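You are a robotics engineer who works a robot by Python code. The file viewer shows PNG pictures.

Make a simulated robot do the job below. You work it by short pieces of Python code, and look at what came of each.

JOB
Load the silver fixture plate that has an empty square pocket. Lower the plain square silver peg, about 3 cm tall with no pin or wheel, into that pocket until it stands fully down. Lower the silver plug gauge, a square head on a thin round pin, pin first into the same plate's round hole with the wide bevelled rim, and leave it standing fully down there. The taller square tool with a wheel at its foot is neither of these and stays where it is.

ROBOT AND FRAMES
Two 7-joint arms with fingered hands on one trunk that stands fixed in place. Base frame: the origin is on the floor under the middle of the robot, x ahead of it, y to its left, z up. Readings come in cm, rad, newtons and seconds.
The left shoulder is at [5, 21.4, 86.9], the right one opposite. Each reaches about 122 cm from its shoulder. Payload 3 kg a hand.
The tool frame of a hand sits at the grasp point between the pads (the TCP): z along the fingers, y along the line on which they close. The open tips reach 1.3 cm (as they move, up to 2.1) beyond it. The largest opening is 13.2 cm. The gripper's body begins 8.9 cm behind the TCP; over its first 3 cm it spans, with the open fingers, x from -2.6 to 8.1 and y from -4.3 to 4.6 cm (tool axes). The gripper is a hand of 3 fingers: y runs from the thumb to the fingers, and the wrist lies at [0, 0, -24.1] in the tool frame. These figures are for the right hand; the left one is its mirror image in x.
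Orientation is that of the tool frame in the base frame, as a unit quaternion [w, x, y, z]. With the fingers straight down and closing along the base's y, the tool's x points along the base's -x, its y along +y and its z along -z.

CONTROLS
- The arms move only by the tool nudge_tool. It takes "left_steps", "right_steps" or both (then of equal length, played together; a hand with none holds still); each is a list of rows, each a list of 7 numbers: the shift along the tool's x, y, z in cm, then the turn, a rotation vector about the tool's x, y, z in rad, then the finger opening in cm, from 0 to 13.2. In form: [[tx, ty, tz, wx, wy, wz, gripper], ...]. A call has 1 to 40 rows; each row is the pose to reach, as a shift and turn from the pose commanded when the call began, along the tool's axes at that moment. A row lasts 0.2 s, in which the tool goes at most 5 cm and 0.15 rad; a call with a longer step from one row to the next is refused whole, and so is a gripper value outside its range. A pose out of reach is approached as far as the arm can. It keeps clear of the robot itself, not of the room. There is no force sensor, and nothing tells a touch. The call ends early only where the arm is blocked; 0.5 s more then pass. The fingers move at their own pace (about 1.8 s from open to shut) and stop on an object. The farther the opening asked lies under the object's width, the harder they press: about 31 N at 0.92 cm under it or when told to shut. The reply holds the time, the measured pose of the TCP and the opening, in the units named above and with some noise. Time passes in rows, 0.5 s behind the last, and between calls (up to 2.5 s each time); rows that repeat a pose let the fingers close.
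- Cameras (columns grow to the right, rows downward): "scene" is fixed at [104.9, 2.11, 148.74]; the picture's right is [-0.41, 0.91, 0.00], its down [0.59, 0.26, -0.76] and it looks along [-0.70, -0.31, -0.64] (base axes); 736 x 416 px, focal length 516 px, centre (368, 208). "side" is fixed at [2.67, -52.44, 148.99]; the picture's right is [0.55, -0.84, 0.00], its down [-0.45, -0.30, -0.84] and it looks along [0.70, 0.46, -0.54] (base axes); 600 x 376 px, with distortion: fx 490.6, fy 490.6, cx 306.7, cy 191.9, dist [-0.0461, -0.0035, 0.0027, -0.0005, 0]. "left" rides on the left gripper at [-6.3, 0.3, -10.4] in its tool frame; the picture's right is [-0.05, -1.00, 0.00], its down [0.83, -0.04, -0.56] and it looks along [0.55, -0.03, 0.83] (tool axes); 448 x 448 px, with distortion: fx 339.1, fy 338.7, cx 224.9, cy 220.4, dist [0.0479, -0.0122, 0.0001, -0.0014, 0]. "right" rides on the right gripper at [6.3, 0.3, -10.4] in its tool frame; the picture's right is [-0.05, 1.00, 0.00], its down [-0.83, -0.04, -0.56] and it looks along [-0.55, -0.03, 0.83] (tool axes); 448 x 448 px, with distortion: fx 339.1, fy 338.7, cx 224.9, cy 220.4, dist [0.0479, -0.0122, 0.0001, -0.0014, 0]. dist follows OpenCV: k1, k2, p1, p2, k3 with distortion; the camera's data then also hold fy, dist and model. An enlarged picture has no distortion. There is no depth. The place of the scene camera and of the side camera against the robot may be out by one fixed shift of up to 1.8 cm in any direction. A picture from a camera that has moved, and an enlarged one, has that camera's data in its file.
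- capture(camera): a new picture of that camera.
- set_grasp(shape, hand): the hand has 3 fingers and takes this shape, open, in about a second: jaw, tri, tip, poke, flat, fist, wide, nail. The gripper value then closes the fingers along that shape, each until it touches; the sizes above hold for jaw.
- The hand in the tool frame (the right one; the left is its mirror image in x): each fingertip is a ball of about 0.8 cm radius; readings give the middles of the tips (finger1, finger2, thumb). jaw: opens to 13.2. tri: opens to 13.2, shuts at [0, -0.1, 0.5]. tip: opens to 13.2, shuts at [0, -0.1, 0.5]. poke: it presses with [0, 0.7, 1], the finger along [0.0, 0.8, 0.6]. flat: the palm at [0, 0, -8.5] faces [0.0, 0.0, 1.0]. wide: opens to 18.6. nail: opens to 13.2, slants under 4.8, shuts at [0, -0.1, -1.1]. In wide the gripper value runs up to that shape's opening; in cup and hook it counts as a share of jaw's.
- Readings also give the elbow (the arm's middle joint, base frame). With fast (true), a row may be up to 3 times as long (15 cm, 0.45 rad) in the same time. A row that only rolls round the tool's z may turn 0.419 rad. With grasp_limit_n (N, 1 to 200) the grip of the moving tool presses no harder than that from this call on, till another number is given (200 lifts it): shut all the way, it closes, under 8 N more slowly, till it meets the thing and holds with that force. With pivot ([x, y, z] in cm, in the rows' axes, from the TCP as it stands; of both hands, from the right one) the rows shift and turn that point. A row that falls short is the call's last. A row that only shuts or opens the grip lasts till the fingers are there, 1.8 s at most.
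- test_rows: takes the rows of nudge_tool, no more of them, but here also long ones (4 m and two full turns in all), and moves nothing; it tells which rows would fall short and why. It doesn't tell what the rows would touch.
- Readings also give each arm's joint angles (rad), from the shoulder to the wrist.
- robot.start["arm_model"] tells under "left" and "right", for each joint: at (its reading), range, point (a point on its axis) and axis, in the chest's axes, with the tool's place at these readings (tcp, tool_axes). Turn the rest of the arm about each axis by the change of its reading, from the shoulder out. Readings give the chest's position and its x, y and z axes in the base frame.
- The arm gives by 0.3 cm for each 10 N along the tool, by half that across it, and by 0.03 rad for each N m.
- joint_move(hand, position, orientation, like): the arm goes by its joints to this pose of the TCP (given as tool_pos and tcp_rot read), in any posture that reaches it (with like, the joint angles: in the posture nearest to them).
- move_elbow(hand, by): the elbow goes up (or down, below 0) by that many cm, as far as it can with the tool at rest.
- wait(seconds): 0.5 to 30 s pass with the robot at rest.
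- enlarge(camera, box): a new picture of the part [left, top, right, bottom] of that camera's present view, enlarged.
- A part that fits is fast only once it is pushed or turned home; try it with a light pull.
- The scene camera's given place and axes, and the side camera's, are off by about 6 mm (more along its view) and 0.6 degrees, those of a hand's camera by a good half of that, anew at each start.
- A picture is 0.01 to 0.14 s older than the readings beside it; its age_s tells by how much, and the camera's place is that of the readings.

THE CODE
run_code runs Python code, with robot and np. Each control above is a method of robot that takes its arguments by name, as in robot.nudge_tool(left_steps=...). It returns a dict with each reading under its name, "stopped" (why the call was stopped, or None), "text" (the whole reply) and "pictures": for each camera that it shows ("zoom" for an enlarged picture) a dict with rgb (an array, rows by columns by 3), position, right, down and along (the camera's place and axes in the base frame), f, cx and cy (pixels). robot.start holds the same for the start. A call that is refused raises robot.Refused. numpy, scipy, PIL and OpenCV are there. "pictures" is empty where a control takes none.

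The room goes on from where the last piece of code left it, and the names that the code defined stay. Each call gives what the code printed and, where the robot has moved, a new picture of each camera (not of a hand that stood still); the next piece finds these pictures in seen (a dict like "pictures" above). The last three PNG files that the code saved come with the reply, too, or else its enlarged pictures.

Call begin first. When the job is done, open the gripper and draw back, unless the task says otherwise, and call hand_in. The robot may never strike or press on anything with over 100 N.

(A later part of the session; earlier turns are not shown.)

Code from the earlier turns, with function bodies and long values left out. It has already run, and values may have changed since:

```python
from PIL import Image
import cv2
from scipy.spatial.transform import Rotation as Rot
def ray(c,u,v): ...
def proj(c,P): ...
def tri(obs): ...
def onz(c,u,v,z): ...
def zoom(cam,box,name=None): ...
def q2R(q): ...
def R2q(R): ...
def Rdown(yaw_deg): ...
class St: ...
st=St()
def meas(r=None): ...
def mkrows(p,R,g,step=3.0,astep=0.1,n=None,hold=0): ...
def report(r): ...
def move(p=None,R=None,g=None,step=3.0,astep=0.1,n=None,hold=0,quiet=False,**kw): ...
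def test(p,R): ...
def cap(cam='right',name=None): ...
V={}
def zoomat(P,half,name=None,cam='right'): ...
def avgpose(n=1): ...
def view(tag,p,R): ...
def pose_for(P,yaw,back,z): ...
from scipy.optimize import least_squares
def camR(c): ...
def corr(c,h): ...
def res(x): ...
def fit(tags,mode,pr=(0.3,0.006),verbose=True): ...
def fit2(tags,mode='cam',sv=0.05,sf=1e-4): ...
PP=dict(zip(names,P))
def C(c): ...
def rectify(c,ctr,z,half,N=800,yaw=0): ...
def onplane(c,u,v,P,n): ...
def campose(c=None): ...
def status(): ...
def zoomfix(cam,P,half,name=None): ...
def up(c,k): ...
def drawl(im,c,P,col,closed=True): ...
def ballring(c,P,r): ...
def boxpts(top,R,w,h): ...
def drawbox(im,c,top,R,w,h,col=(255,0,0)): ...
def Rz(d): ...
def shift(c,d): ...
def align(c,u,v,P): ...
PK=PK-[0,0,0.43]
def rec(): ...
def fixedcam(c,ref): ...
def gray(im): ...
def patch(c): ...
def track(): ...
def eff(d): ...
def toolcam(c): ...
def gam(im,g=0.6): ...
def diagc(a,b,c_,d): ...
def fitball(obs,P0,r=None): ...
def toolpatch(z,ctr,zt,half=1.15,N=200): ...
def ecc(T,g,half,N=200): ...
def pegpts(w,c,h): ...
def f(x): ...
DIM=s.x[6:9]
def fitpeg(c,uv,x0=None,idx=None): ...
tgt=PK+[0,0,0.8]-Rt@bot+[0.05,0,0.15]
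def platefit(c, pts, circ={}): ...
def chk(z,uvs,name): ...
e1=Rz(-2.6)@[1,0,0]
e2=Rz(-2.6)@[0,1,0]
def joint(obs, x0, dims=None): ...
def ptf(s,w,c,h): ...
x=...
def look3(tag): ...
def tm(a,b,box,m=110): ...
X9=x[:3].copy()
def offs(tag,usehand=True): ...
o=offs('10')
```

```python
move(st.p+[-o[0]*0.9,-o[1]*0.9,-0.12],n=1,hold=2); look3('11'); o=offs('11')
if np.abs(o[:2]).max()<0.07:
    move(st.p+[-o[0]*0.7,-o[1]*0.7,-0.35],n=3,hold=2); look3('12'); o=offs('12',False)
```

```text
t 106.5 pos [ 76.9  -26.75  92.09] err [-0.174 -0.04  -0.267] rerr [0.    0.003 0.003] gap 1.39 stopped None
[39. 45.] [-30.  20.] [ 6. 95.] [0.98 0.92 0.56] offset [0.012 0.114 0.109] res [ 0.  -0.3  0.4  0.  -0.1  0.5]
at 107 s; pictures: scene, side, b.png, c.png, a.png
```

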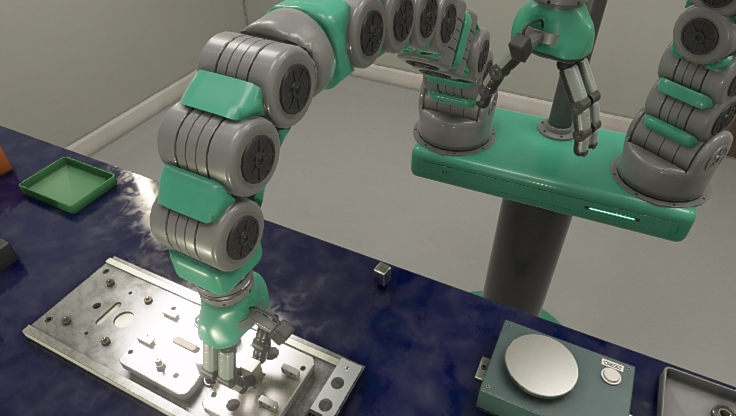

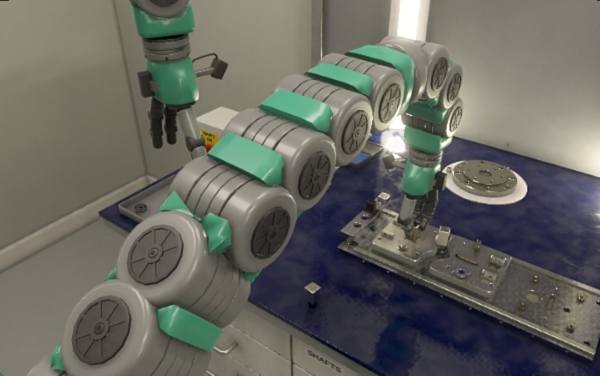

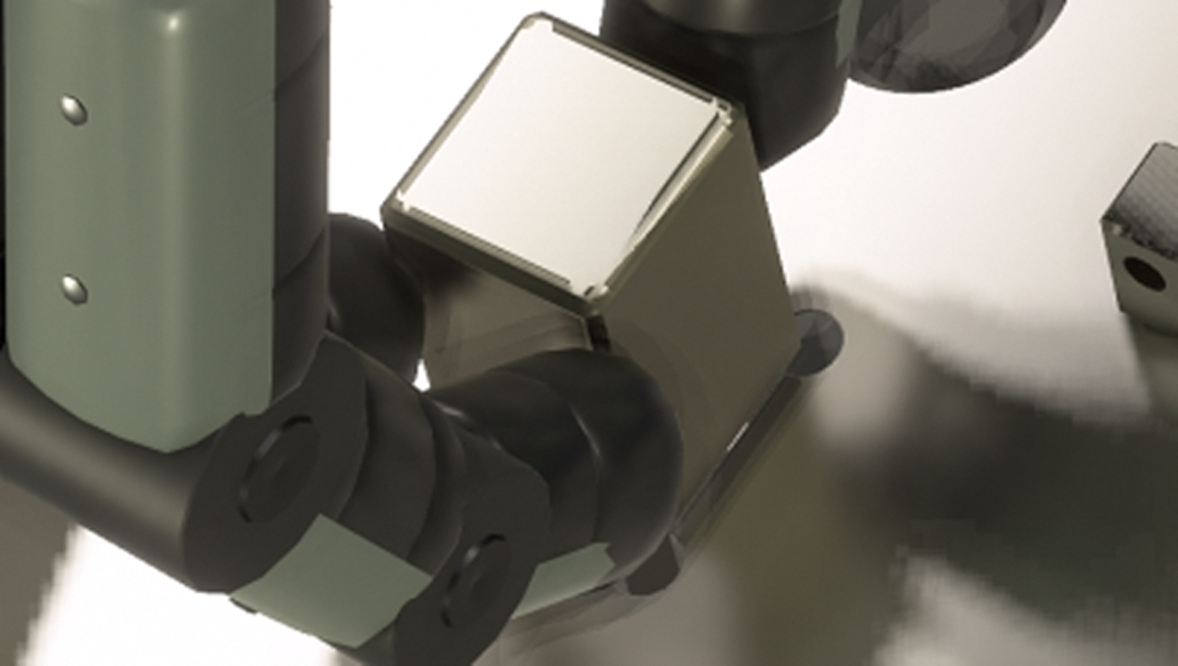

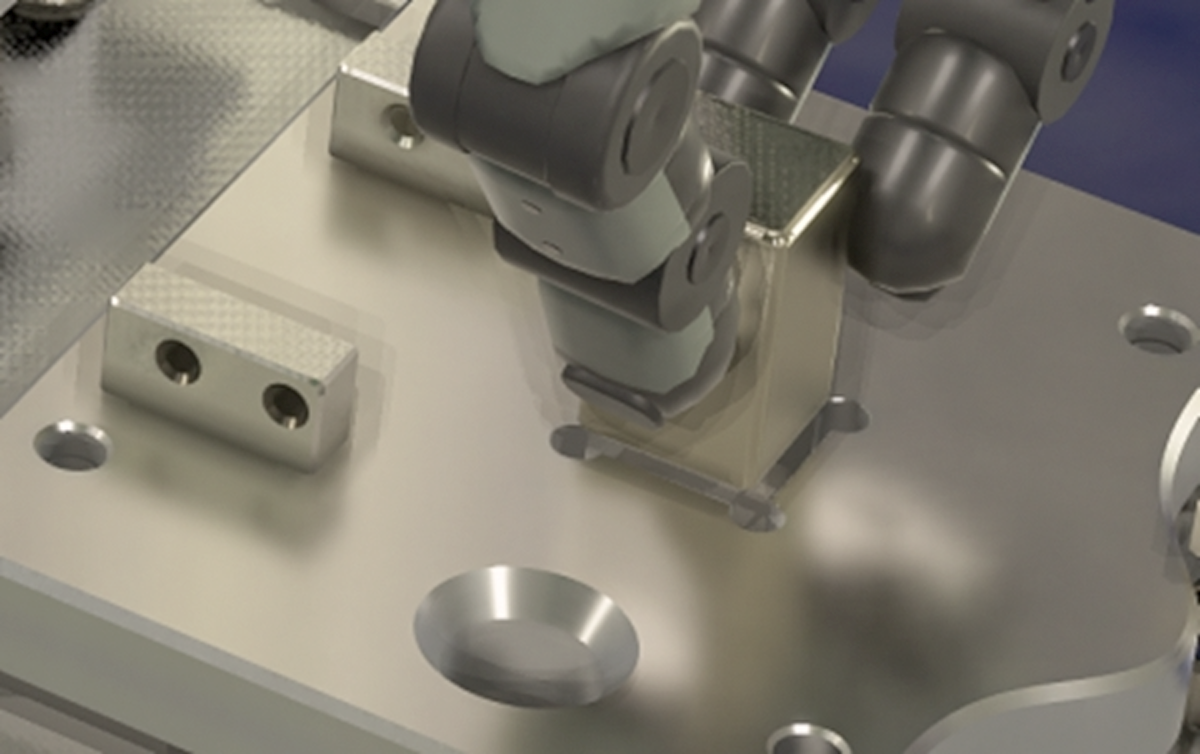

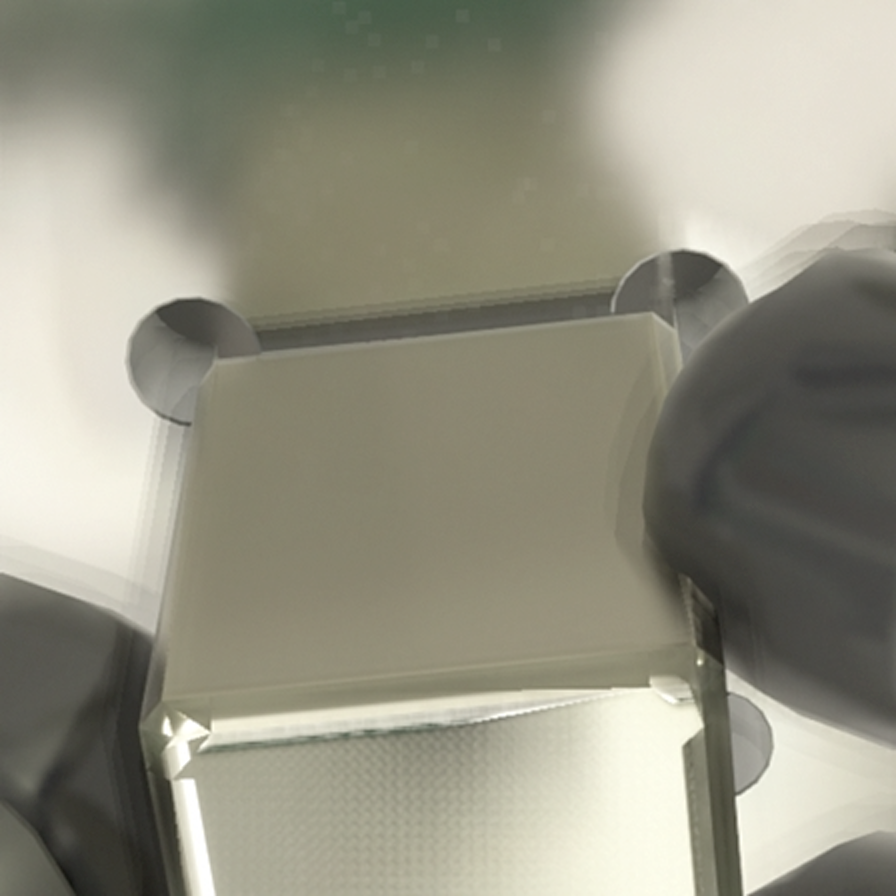

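```python
move(st.p+[-0.015,-0.08,-0.04],n=1,hold=2); look3('12'); o=offs('12')
if np.abs(o[:2]).max()<0.07:
    move(st.p+[-o[0]*0.4,-o[1]*0.4,-0.3],n=3,hold=2); look3('13'); o=offs('13',False)
```

```text
t 107.2 pos [ 76.89 -26.76  92.09] err [-0.169  0.03  -0.227] rerr [0.    0.003 0.003] gap 1.39 stopped None
[38. 45.] [-29.  20.] [ 6. 94.] [0.98 0.92 0.56] offset [0.014 0.107 0.109] res [ 0.1 -0.4  0.1  0.2 -0.4  0.3]
at 107 s; pictures: scene, side, b.png, c.png, a.png
```

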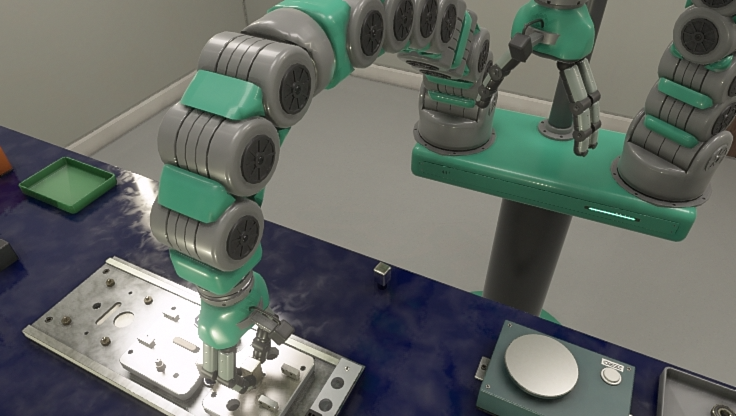

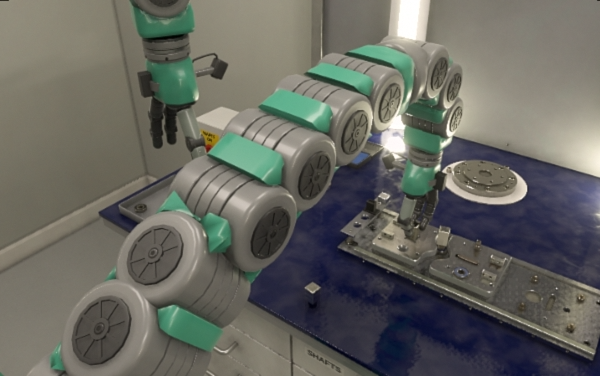

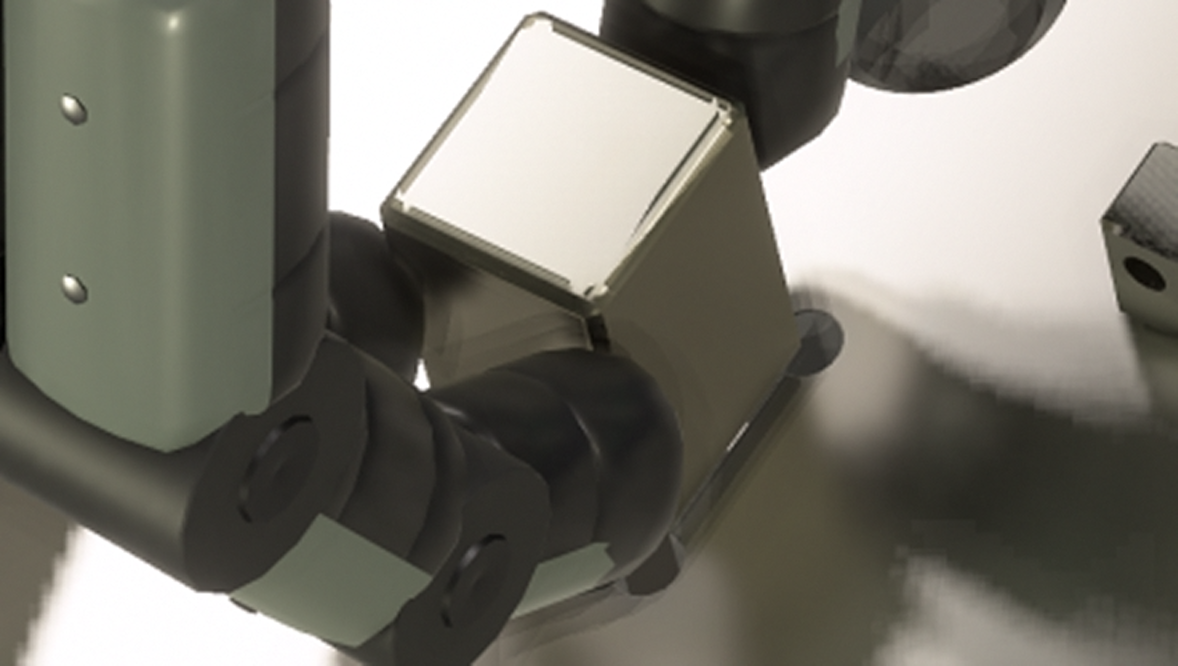

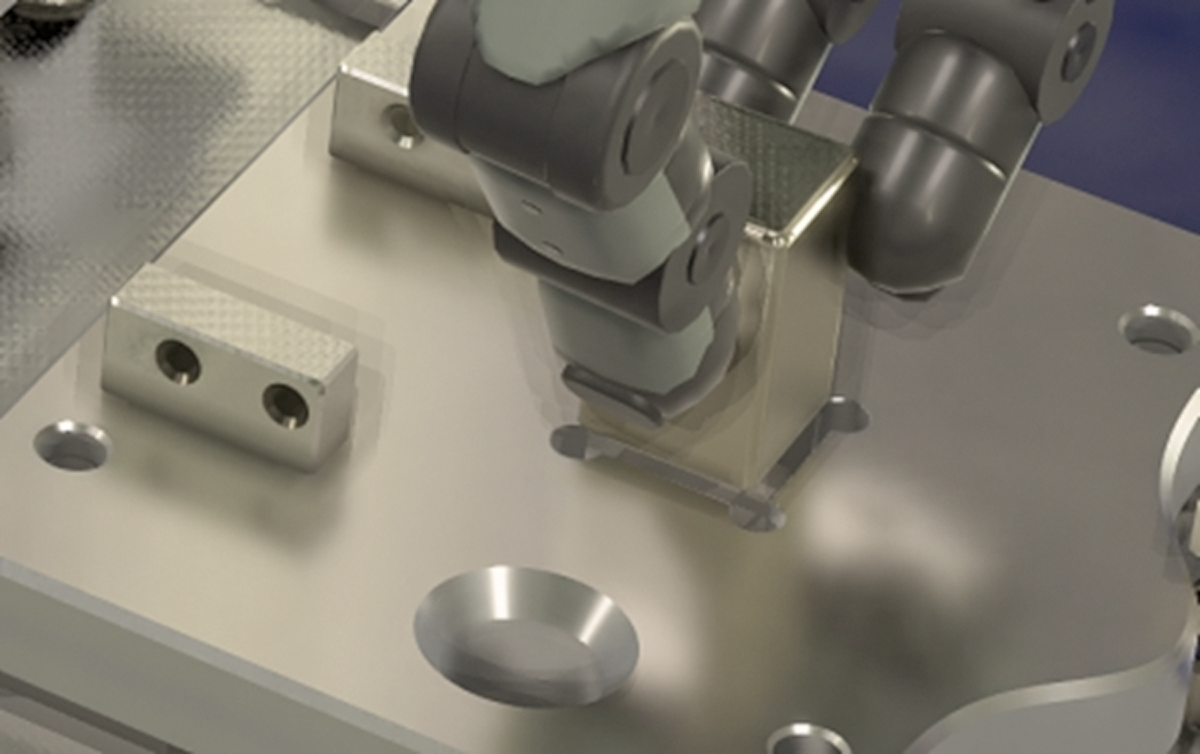

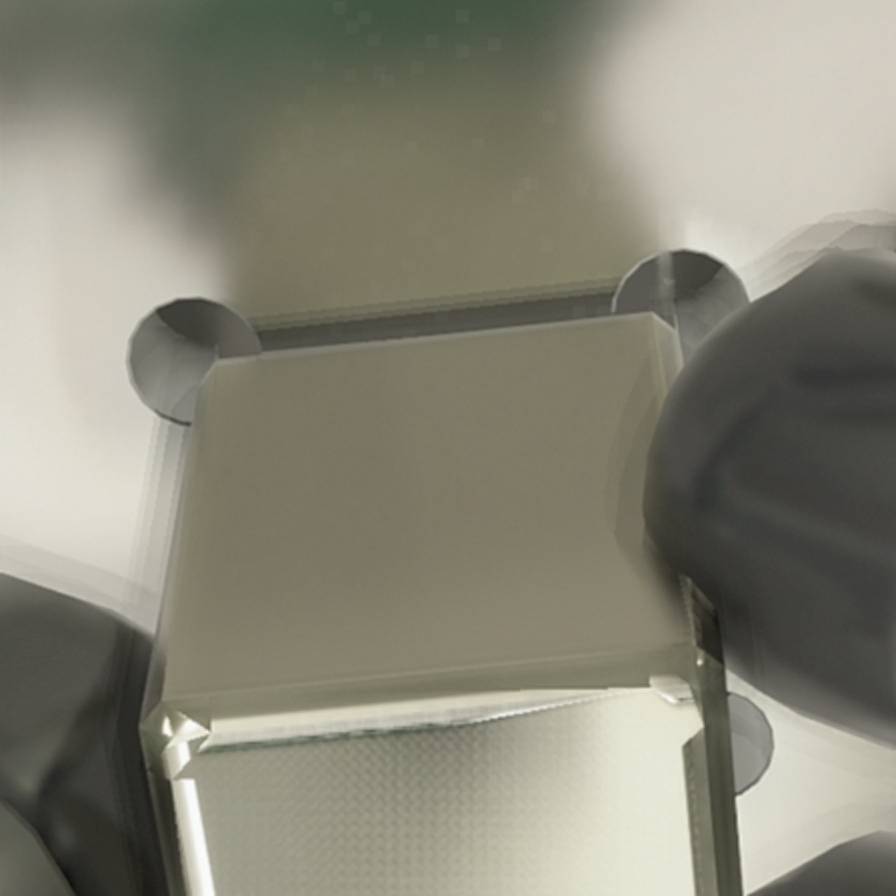

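```python
move(st.p+[0,-0.02,-0.10],n=1,hold=2); look3('12'); o=offs('12')
```

```text
t 108.2 pos [ 76.73 -26.85  92.04] err [-0.329 -0.04  -0.177] rerr [0.    0.003 0.003] gap 1.47 stopped None
[37. 54.] [-29.  26.] [  7. 101.] [0.95 0.9  0.39] offset [0.025 0.101 0.021] res [ 1.3 -1.4  0.2  1.  -2.5  0.2]
at 108 s; pictures: scene, side, b.png, c.png, a.png
```

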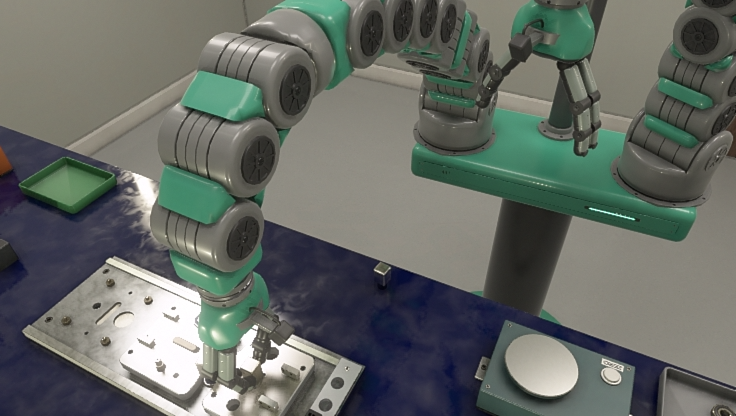

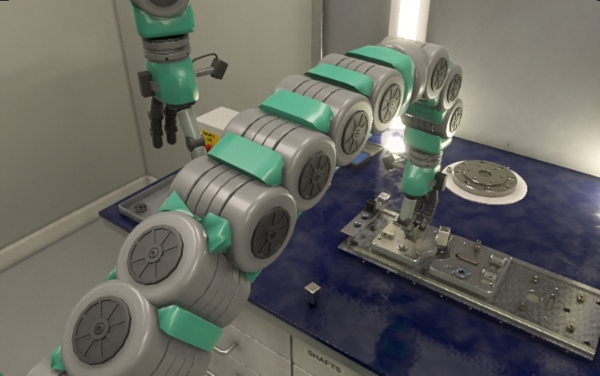

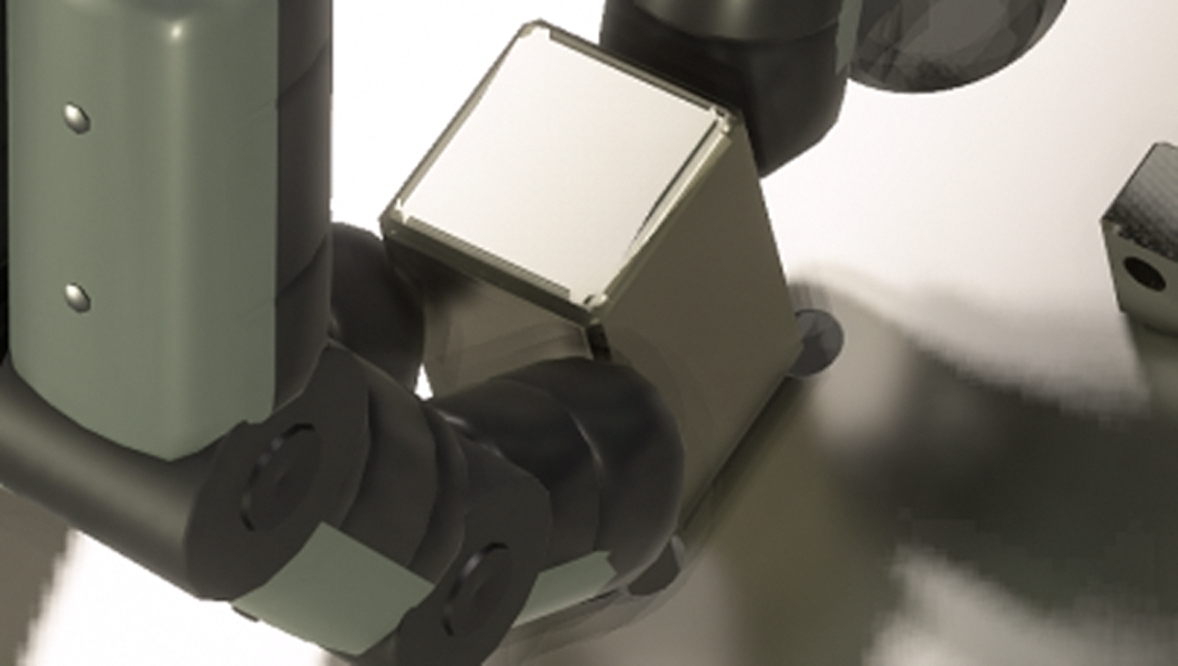

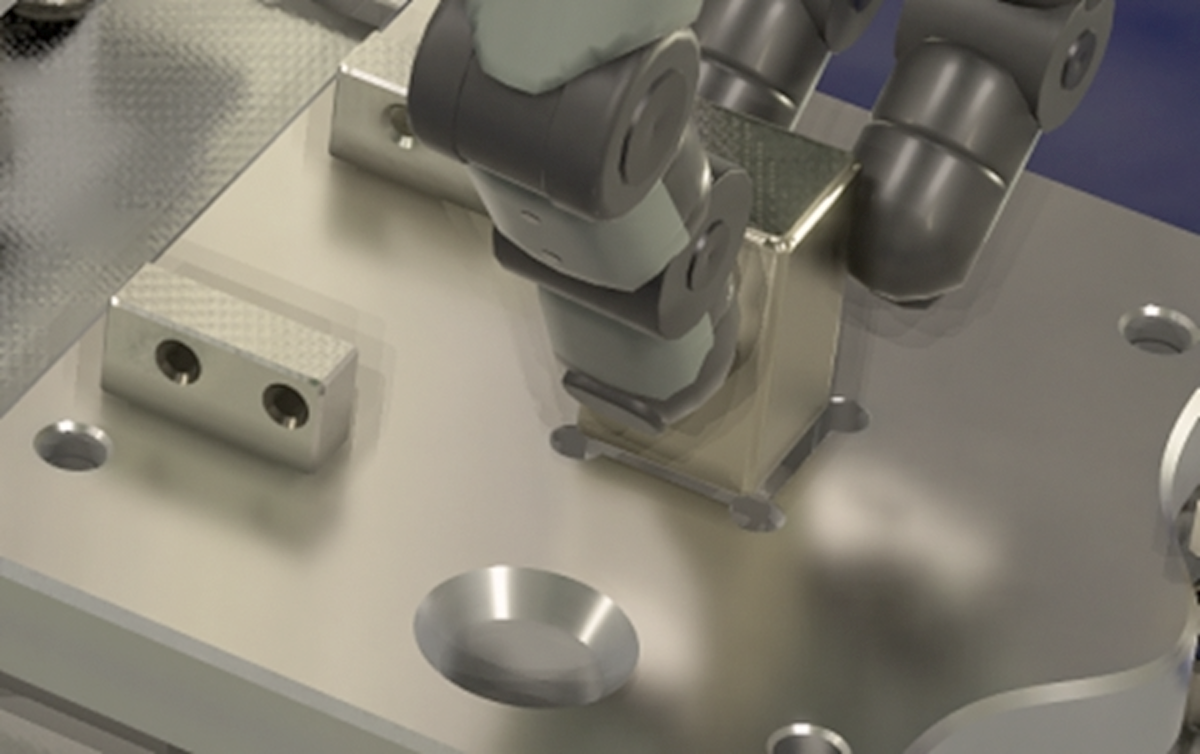

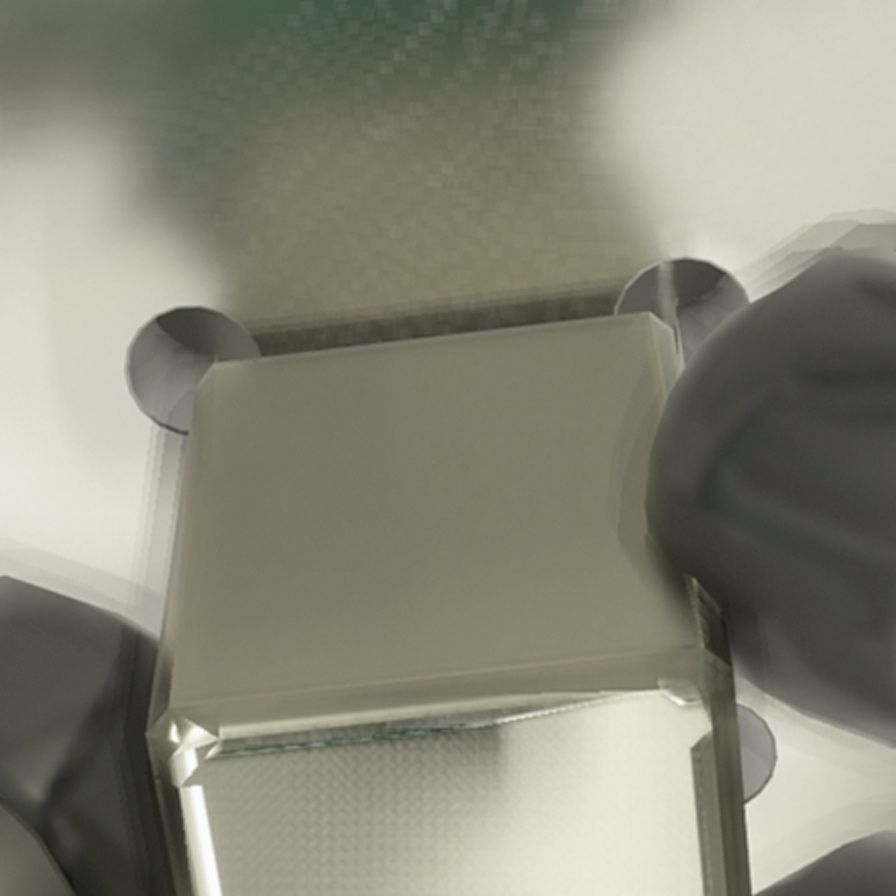

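```python
move(st.p+[0,-0.12,0.02],n=1,hold=2); look3('13'); o=offs('13',False); o=offs('13')
```

```text
t 108.9 pos [ 76.91 -27.    92.07] err [-0.149 -0.07  -0.167] rerr [0.    0.003 0.003] gap 1.47 stopped None
[ 7. 48.] [-7. 21.] [-16.  56.] [0.95 0.9  0.74] offset [ 0.126 -0.08   0.106] res [ 0.2  0.   0.3 -0. ]
[ 7. 48.] [-7. 21.] [-16.  56.] [0.95 0.9  0.74] offset [ 0.105 -0.081  0.101] res [ 2.  -1.9 -0.6  1.5 -4.  -0.6]
at 109 s; pictures: scene, side, b.png, c.png, a.png
```

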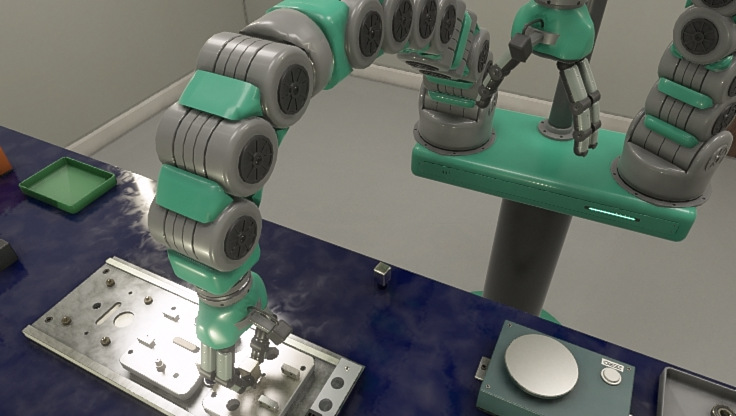

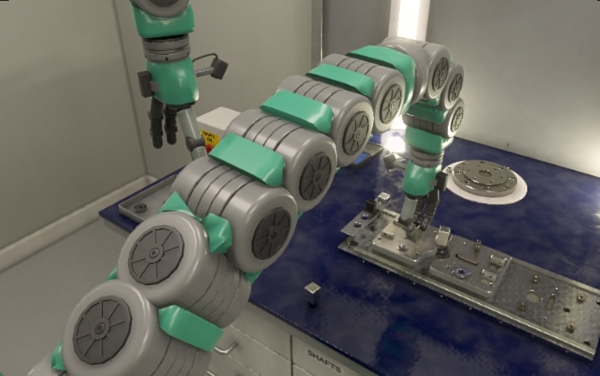

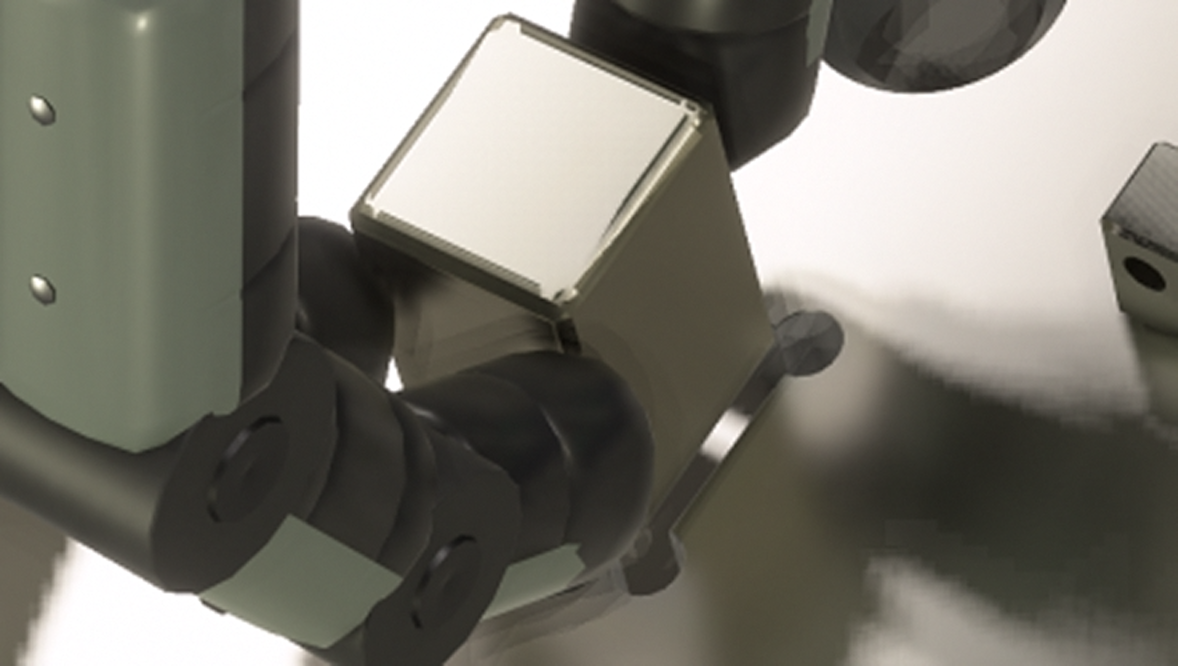

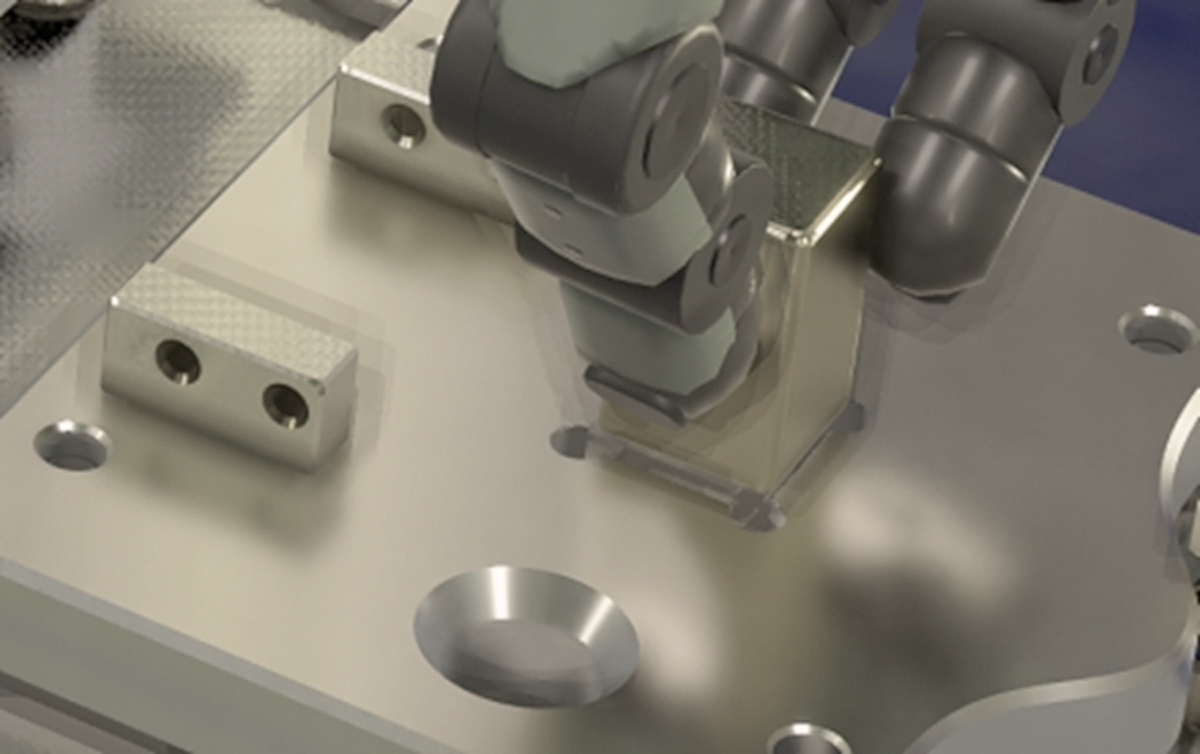

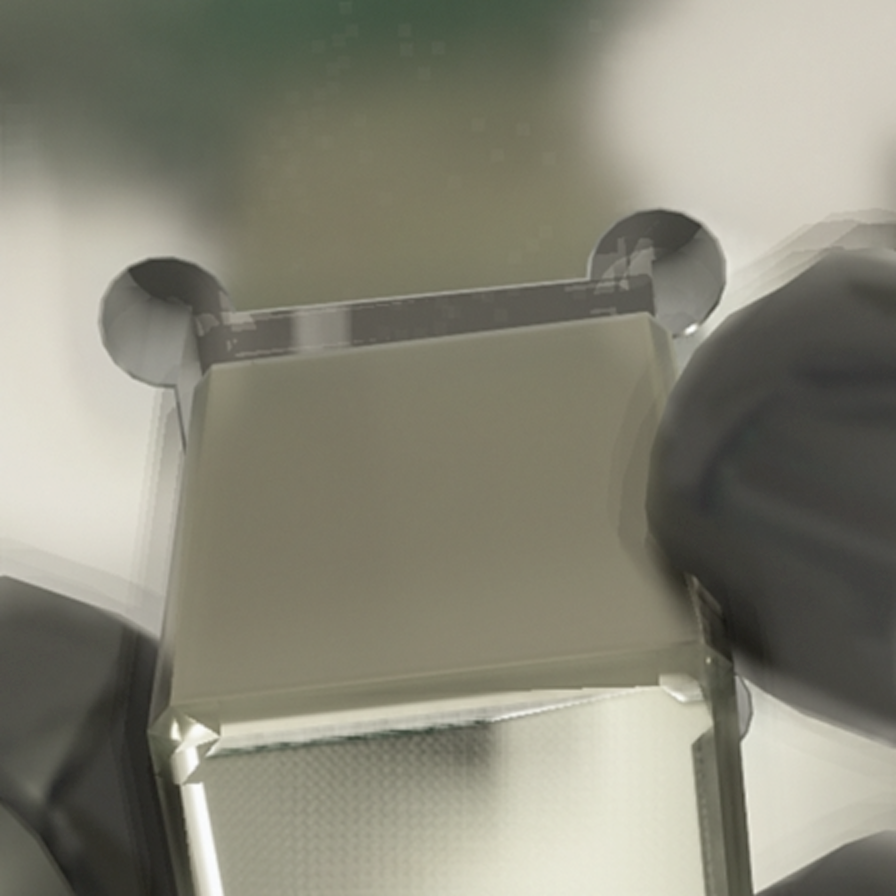

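```python
def tm(a,b,box,m=110):
    l,t,r,bb=box; A=cv2.GaussianBlur(gray(a),(0,0),2); B=cv2.GaussianBlur(gray(b),(0,0),2)
    gm=lambda X:np.sqrt(np.hypot(cv2.Sobel(X,cv2.CV_32F,1,0),cv2.Sobel(X,cv2.CV_32F,0,1)))
    A=gm(A);B=cv2.copyMakeBorder(gm(B),m,m,m,m,cv2.BORDER_REPLICATE)
    res=cv2.matchTemplate(B[t:bb+2*m,l:r+2*m],A[t:bb,l:r],cv2.TM_CCOEFF_NORMED); _,mx,_,(i,j)=cv2.minMaxLoc(res)
    return np.array([i-m,j-m],float),mx
def offs(tag,usehand=True):
    ds,m1=tm(V['s9']['rgb'],V['s'+tag]['rgb'],(10,20,300,400),160)
    dd,m2=tm(V['d9']['rgb'],V['d'+tag]['rgb'],(520,20,730,270),160)
    dh,m3=tm(V['h9']['rgb'],V['h'+tag]['rgb'],(115,140,750,250),160)
    db,m4=tm(V['h13']['rgb'],V['h'+tag]['rgb'],(140,660,740,800),60)
    Pt=PK+X9+[0,0,4]; Ph=PK+e2; ch=C(V['h9'])
    def f(d):
        o=[(proj(V['s9'],Pt+d)-proj(V['s9'],Pt))[0]-ds,(proj(V['d9'],Pt+d)-proj(V['d9'],Pt))[0]-dd]
        if usehand: o.append(((proj(ch,Ph-d)-proj(ch,Ph))[0]-dh)*0.7)
        return np.concatenate(o)
    s=least_squares(f,np.zeros(3)); o=X9+s.x+[-0.016,-0.01,0]
    print('cmd',st.p-tgt,np.round([m1,m2,m3,m4],2),'offset',o,'res',np.abs(s.fun).max().round(1),'peg top shift px',db,st.last['right_joint angles']); return o
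o=offs('13')
for i in range(6):
    if np.abs(o[:2]).max()<0.035: break
    move(st.p+[-o[0]*0.6,-o[1]*0.6,0],n=1,hold=2,quiet=True); look3('14'); o=offs('14')
```

```text
cmd [ 0.033 -0.001 -0.44 ] [0.97 0.9  0.79 1.  ] offset [ 0.069 -0.082  0.075] res 3.0 peg top shift px [0. 0.] [0.04, 0.333, 0.03, 0.148, -0.017, 0.518, 0.007]
cmd [-0.009  0.048 -0.44 ] [0.97 0.9  0.79 1.  ] offset [ 0.07  -0.081  0.086] res 2.7 peg top shift px [0. 0.] [0.04, 0.333, 0.03, 0.148, -0.017, 0.518, 0.007]
cmd [-0.051  0.097 -0.44 ] [0.97 0.9  0.66 0.99] offset [0.024 0.014 0.082] res 2.7 peg top shift px [0. 0.] [0.04, 0.332, 0.03, 0.148, -0.017, 0.518, 0.009]
at 110 s; pictures: scene, side, b.png, c.png, a.png
```

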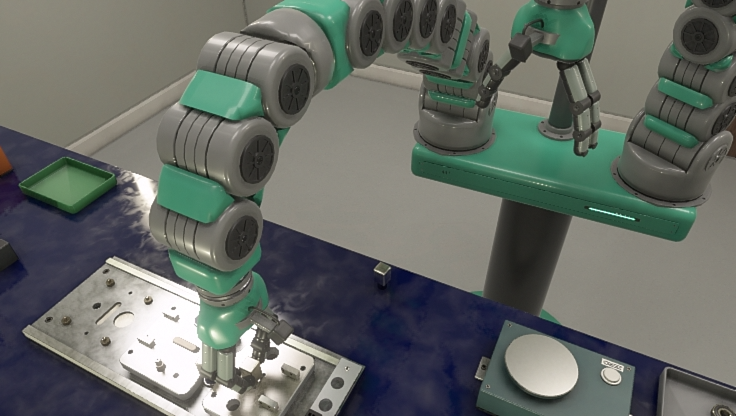

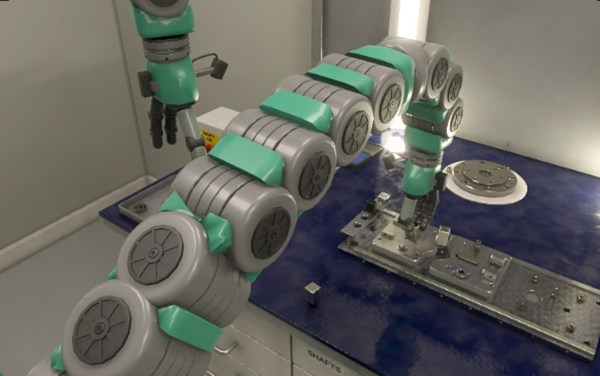

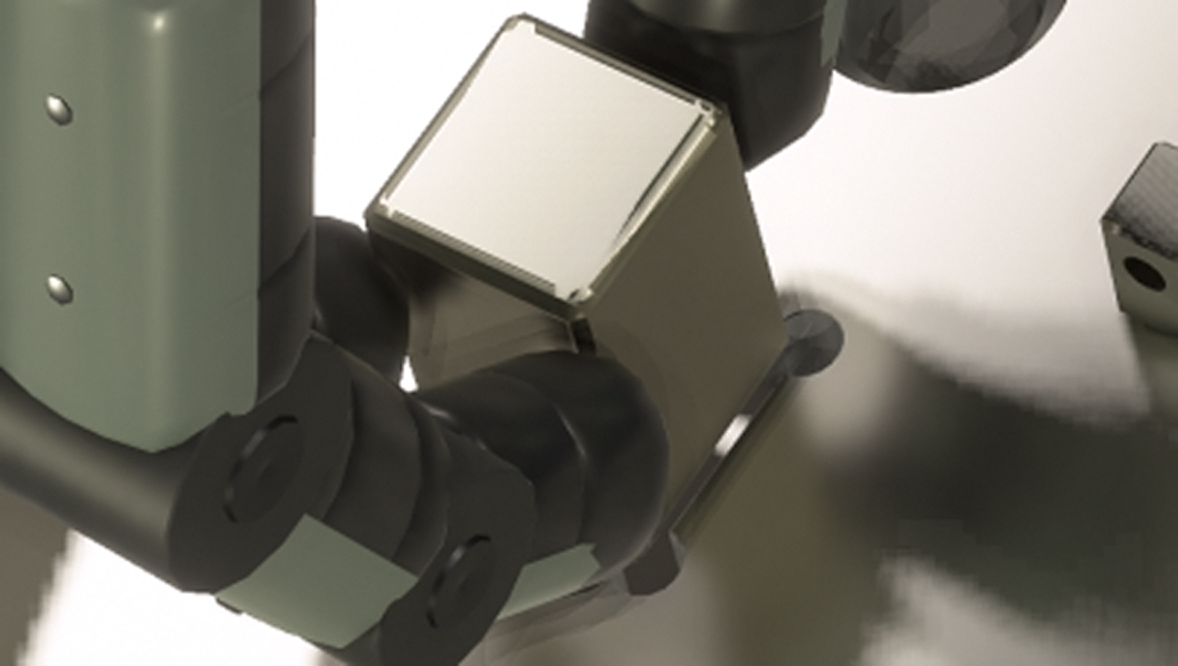

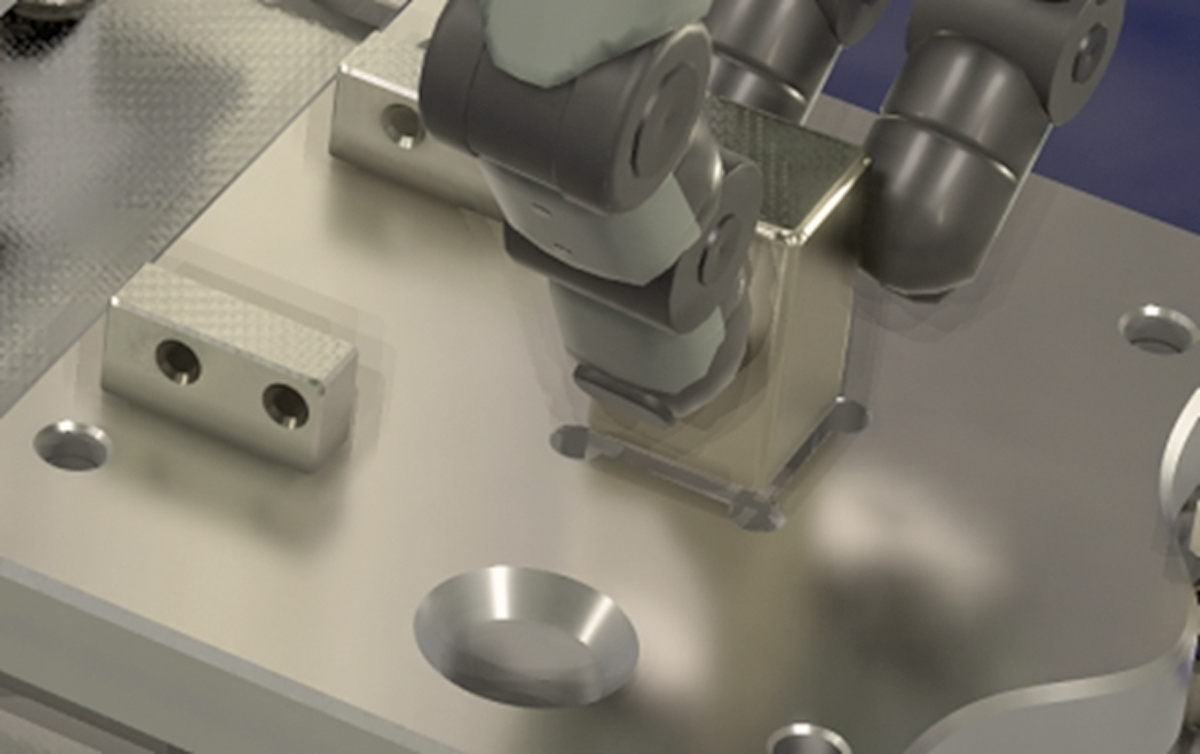

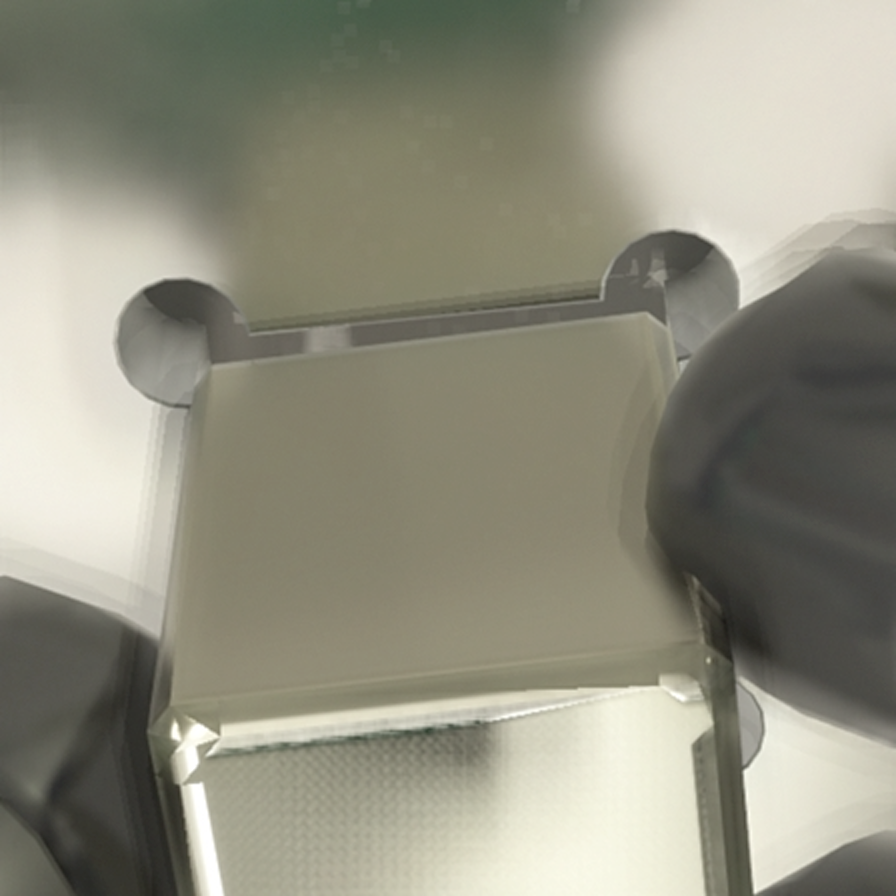

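```python
move(st.p+[0.01,-0.01,-0.22],n=1,hold=2,quiet=True); look3('15'); o=offs('15',False)
```

```text
cmd [-0.041  0.087 -0.66 ] [0.96 0.86 0.41 0.81] offset [-0.018  0.116 -0.044] res 2.3 peg top shift px [-2.  9.] [0.038, 0.332, 0.03, 0.152, -0.017, 0.515, 0.01]
at 111 s; pictures: scene, side, b.png, c.png, a.png
```

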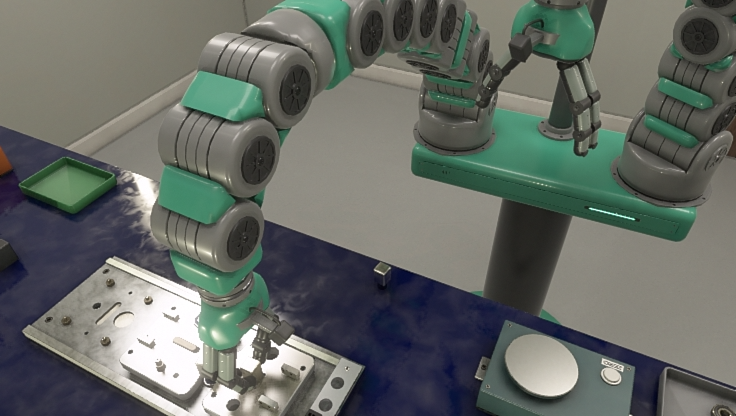

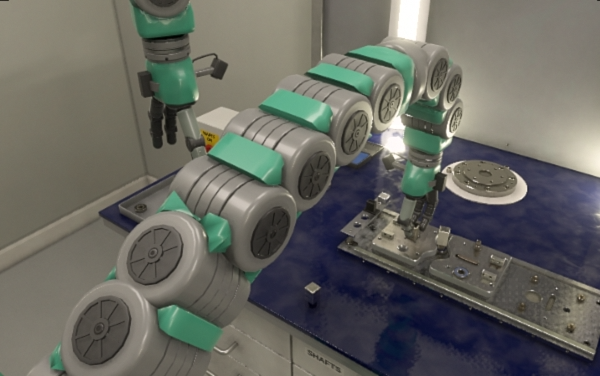

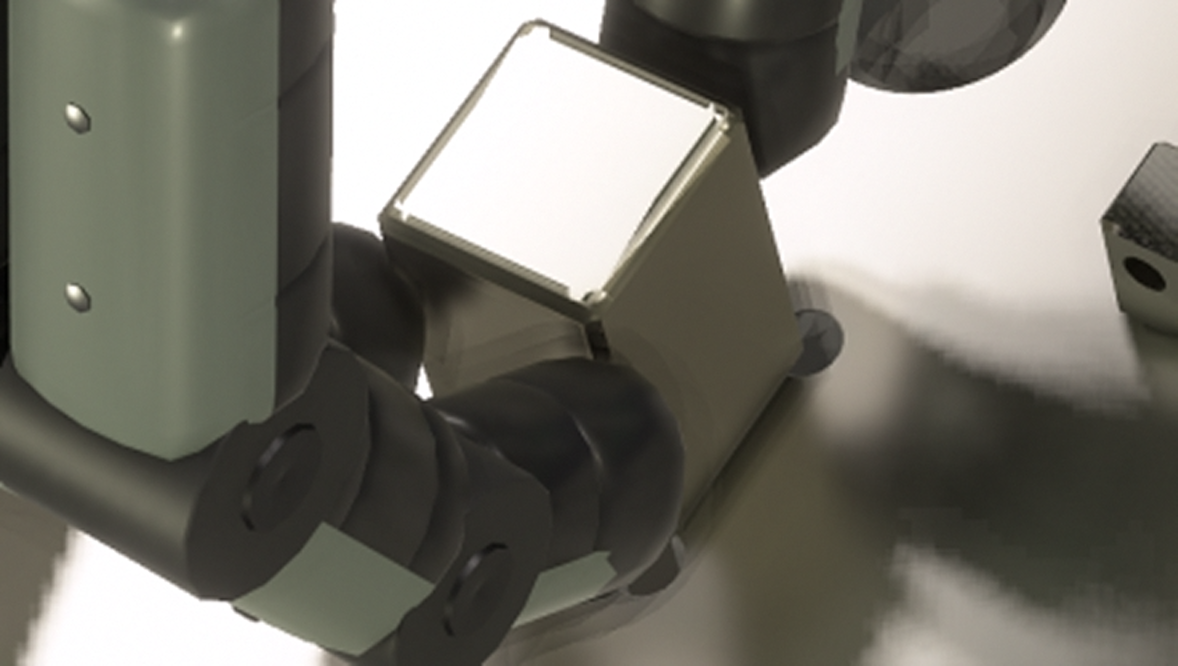

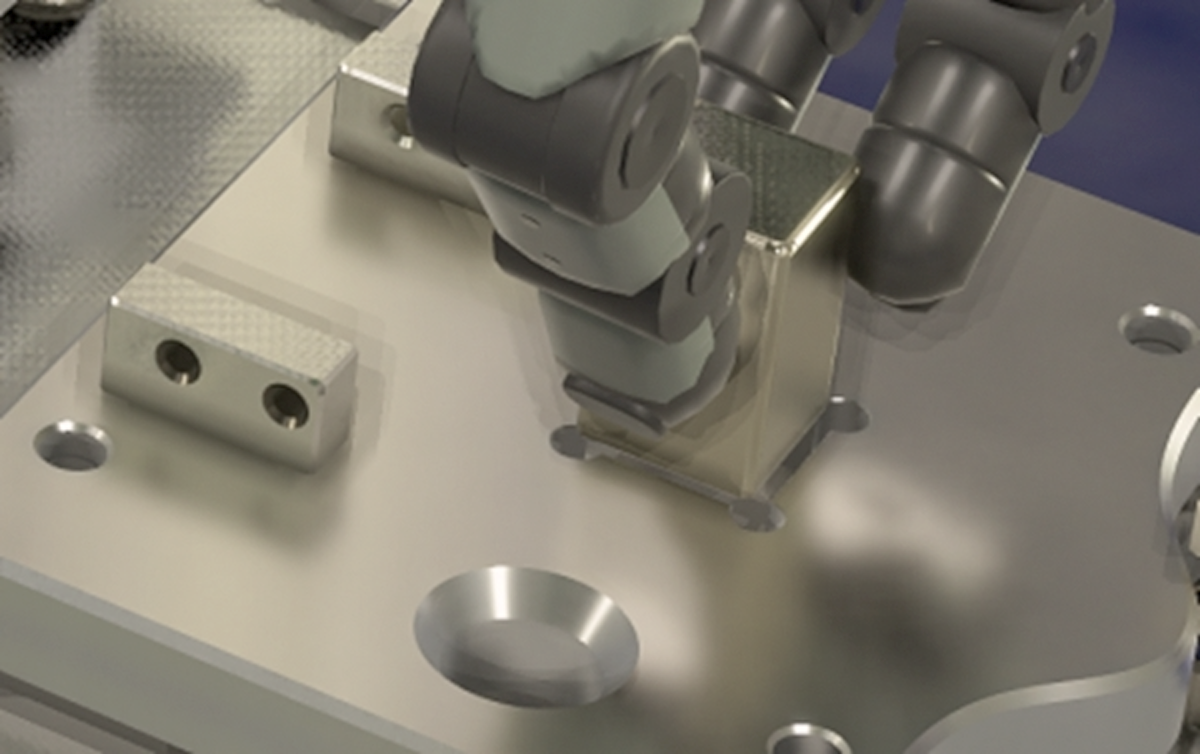

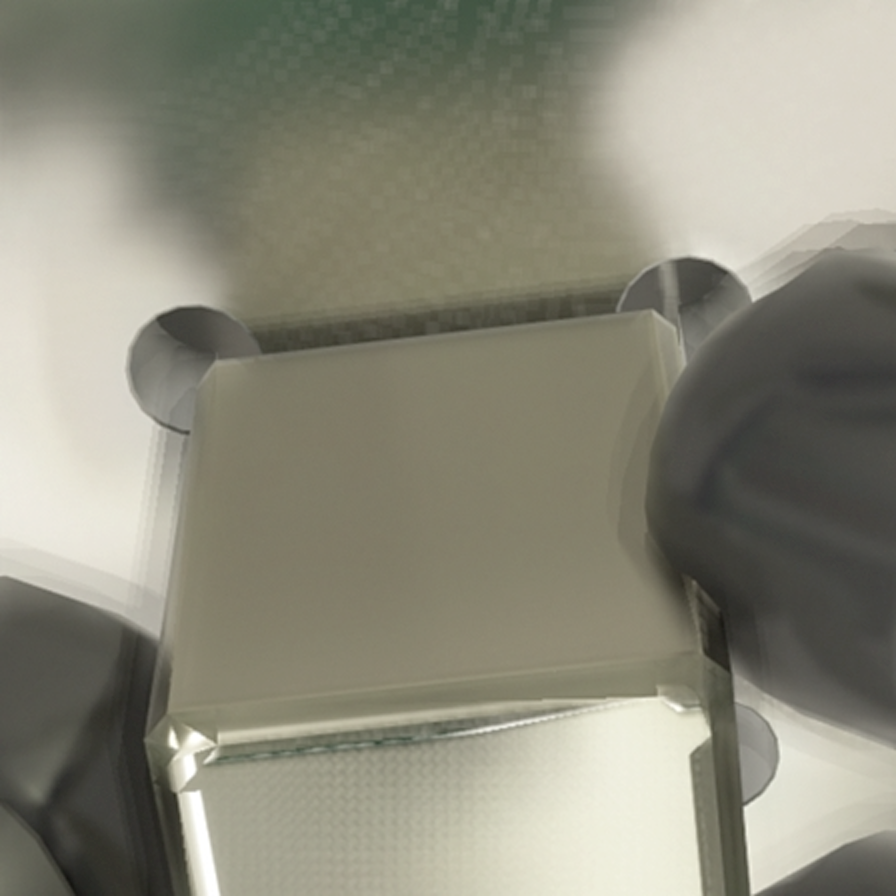

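```python
move(st.p+[0.01,-0.115,0.0],n=1,hold=2,quiet=True); look3('16'); o=offs('16',False)
```

```text
cmd [-0.031 -0.028 -0.66 ] [0.96 0.87 0.5  0.88] offset [ 0.008  0.028 -0.073] res 2.2 peg top shift px [-5. 20.] [0.04, 0.332, 0.03, 0.15, -0.017, 0.517, 0.009]
at 112 s; pictures: scene, side, b.png, c.png, a.png
```

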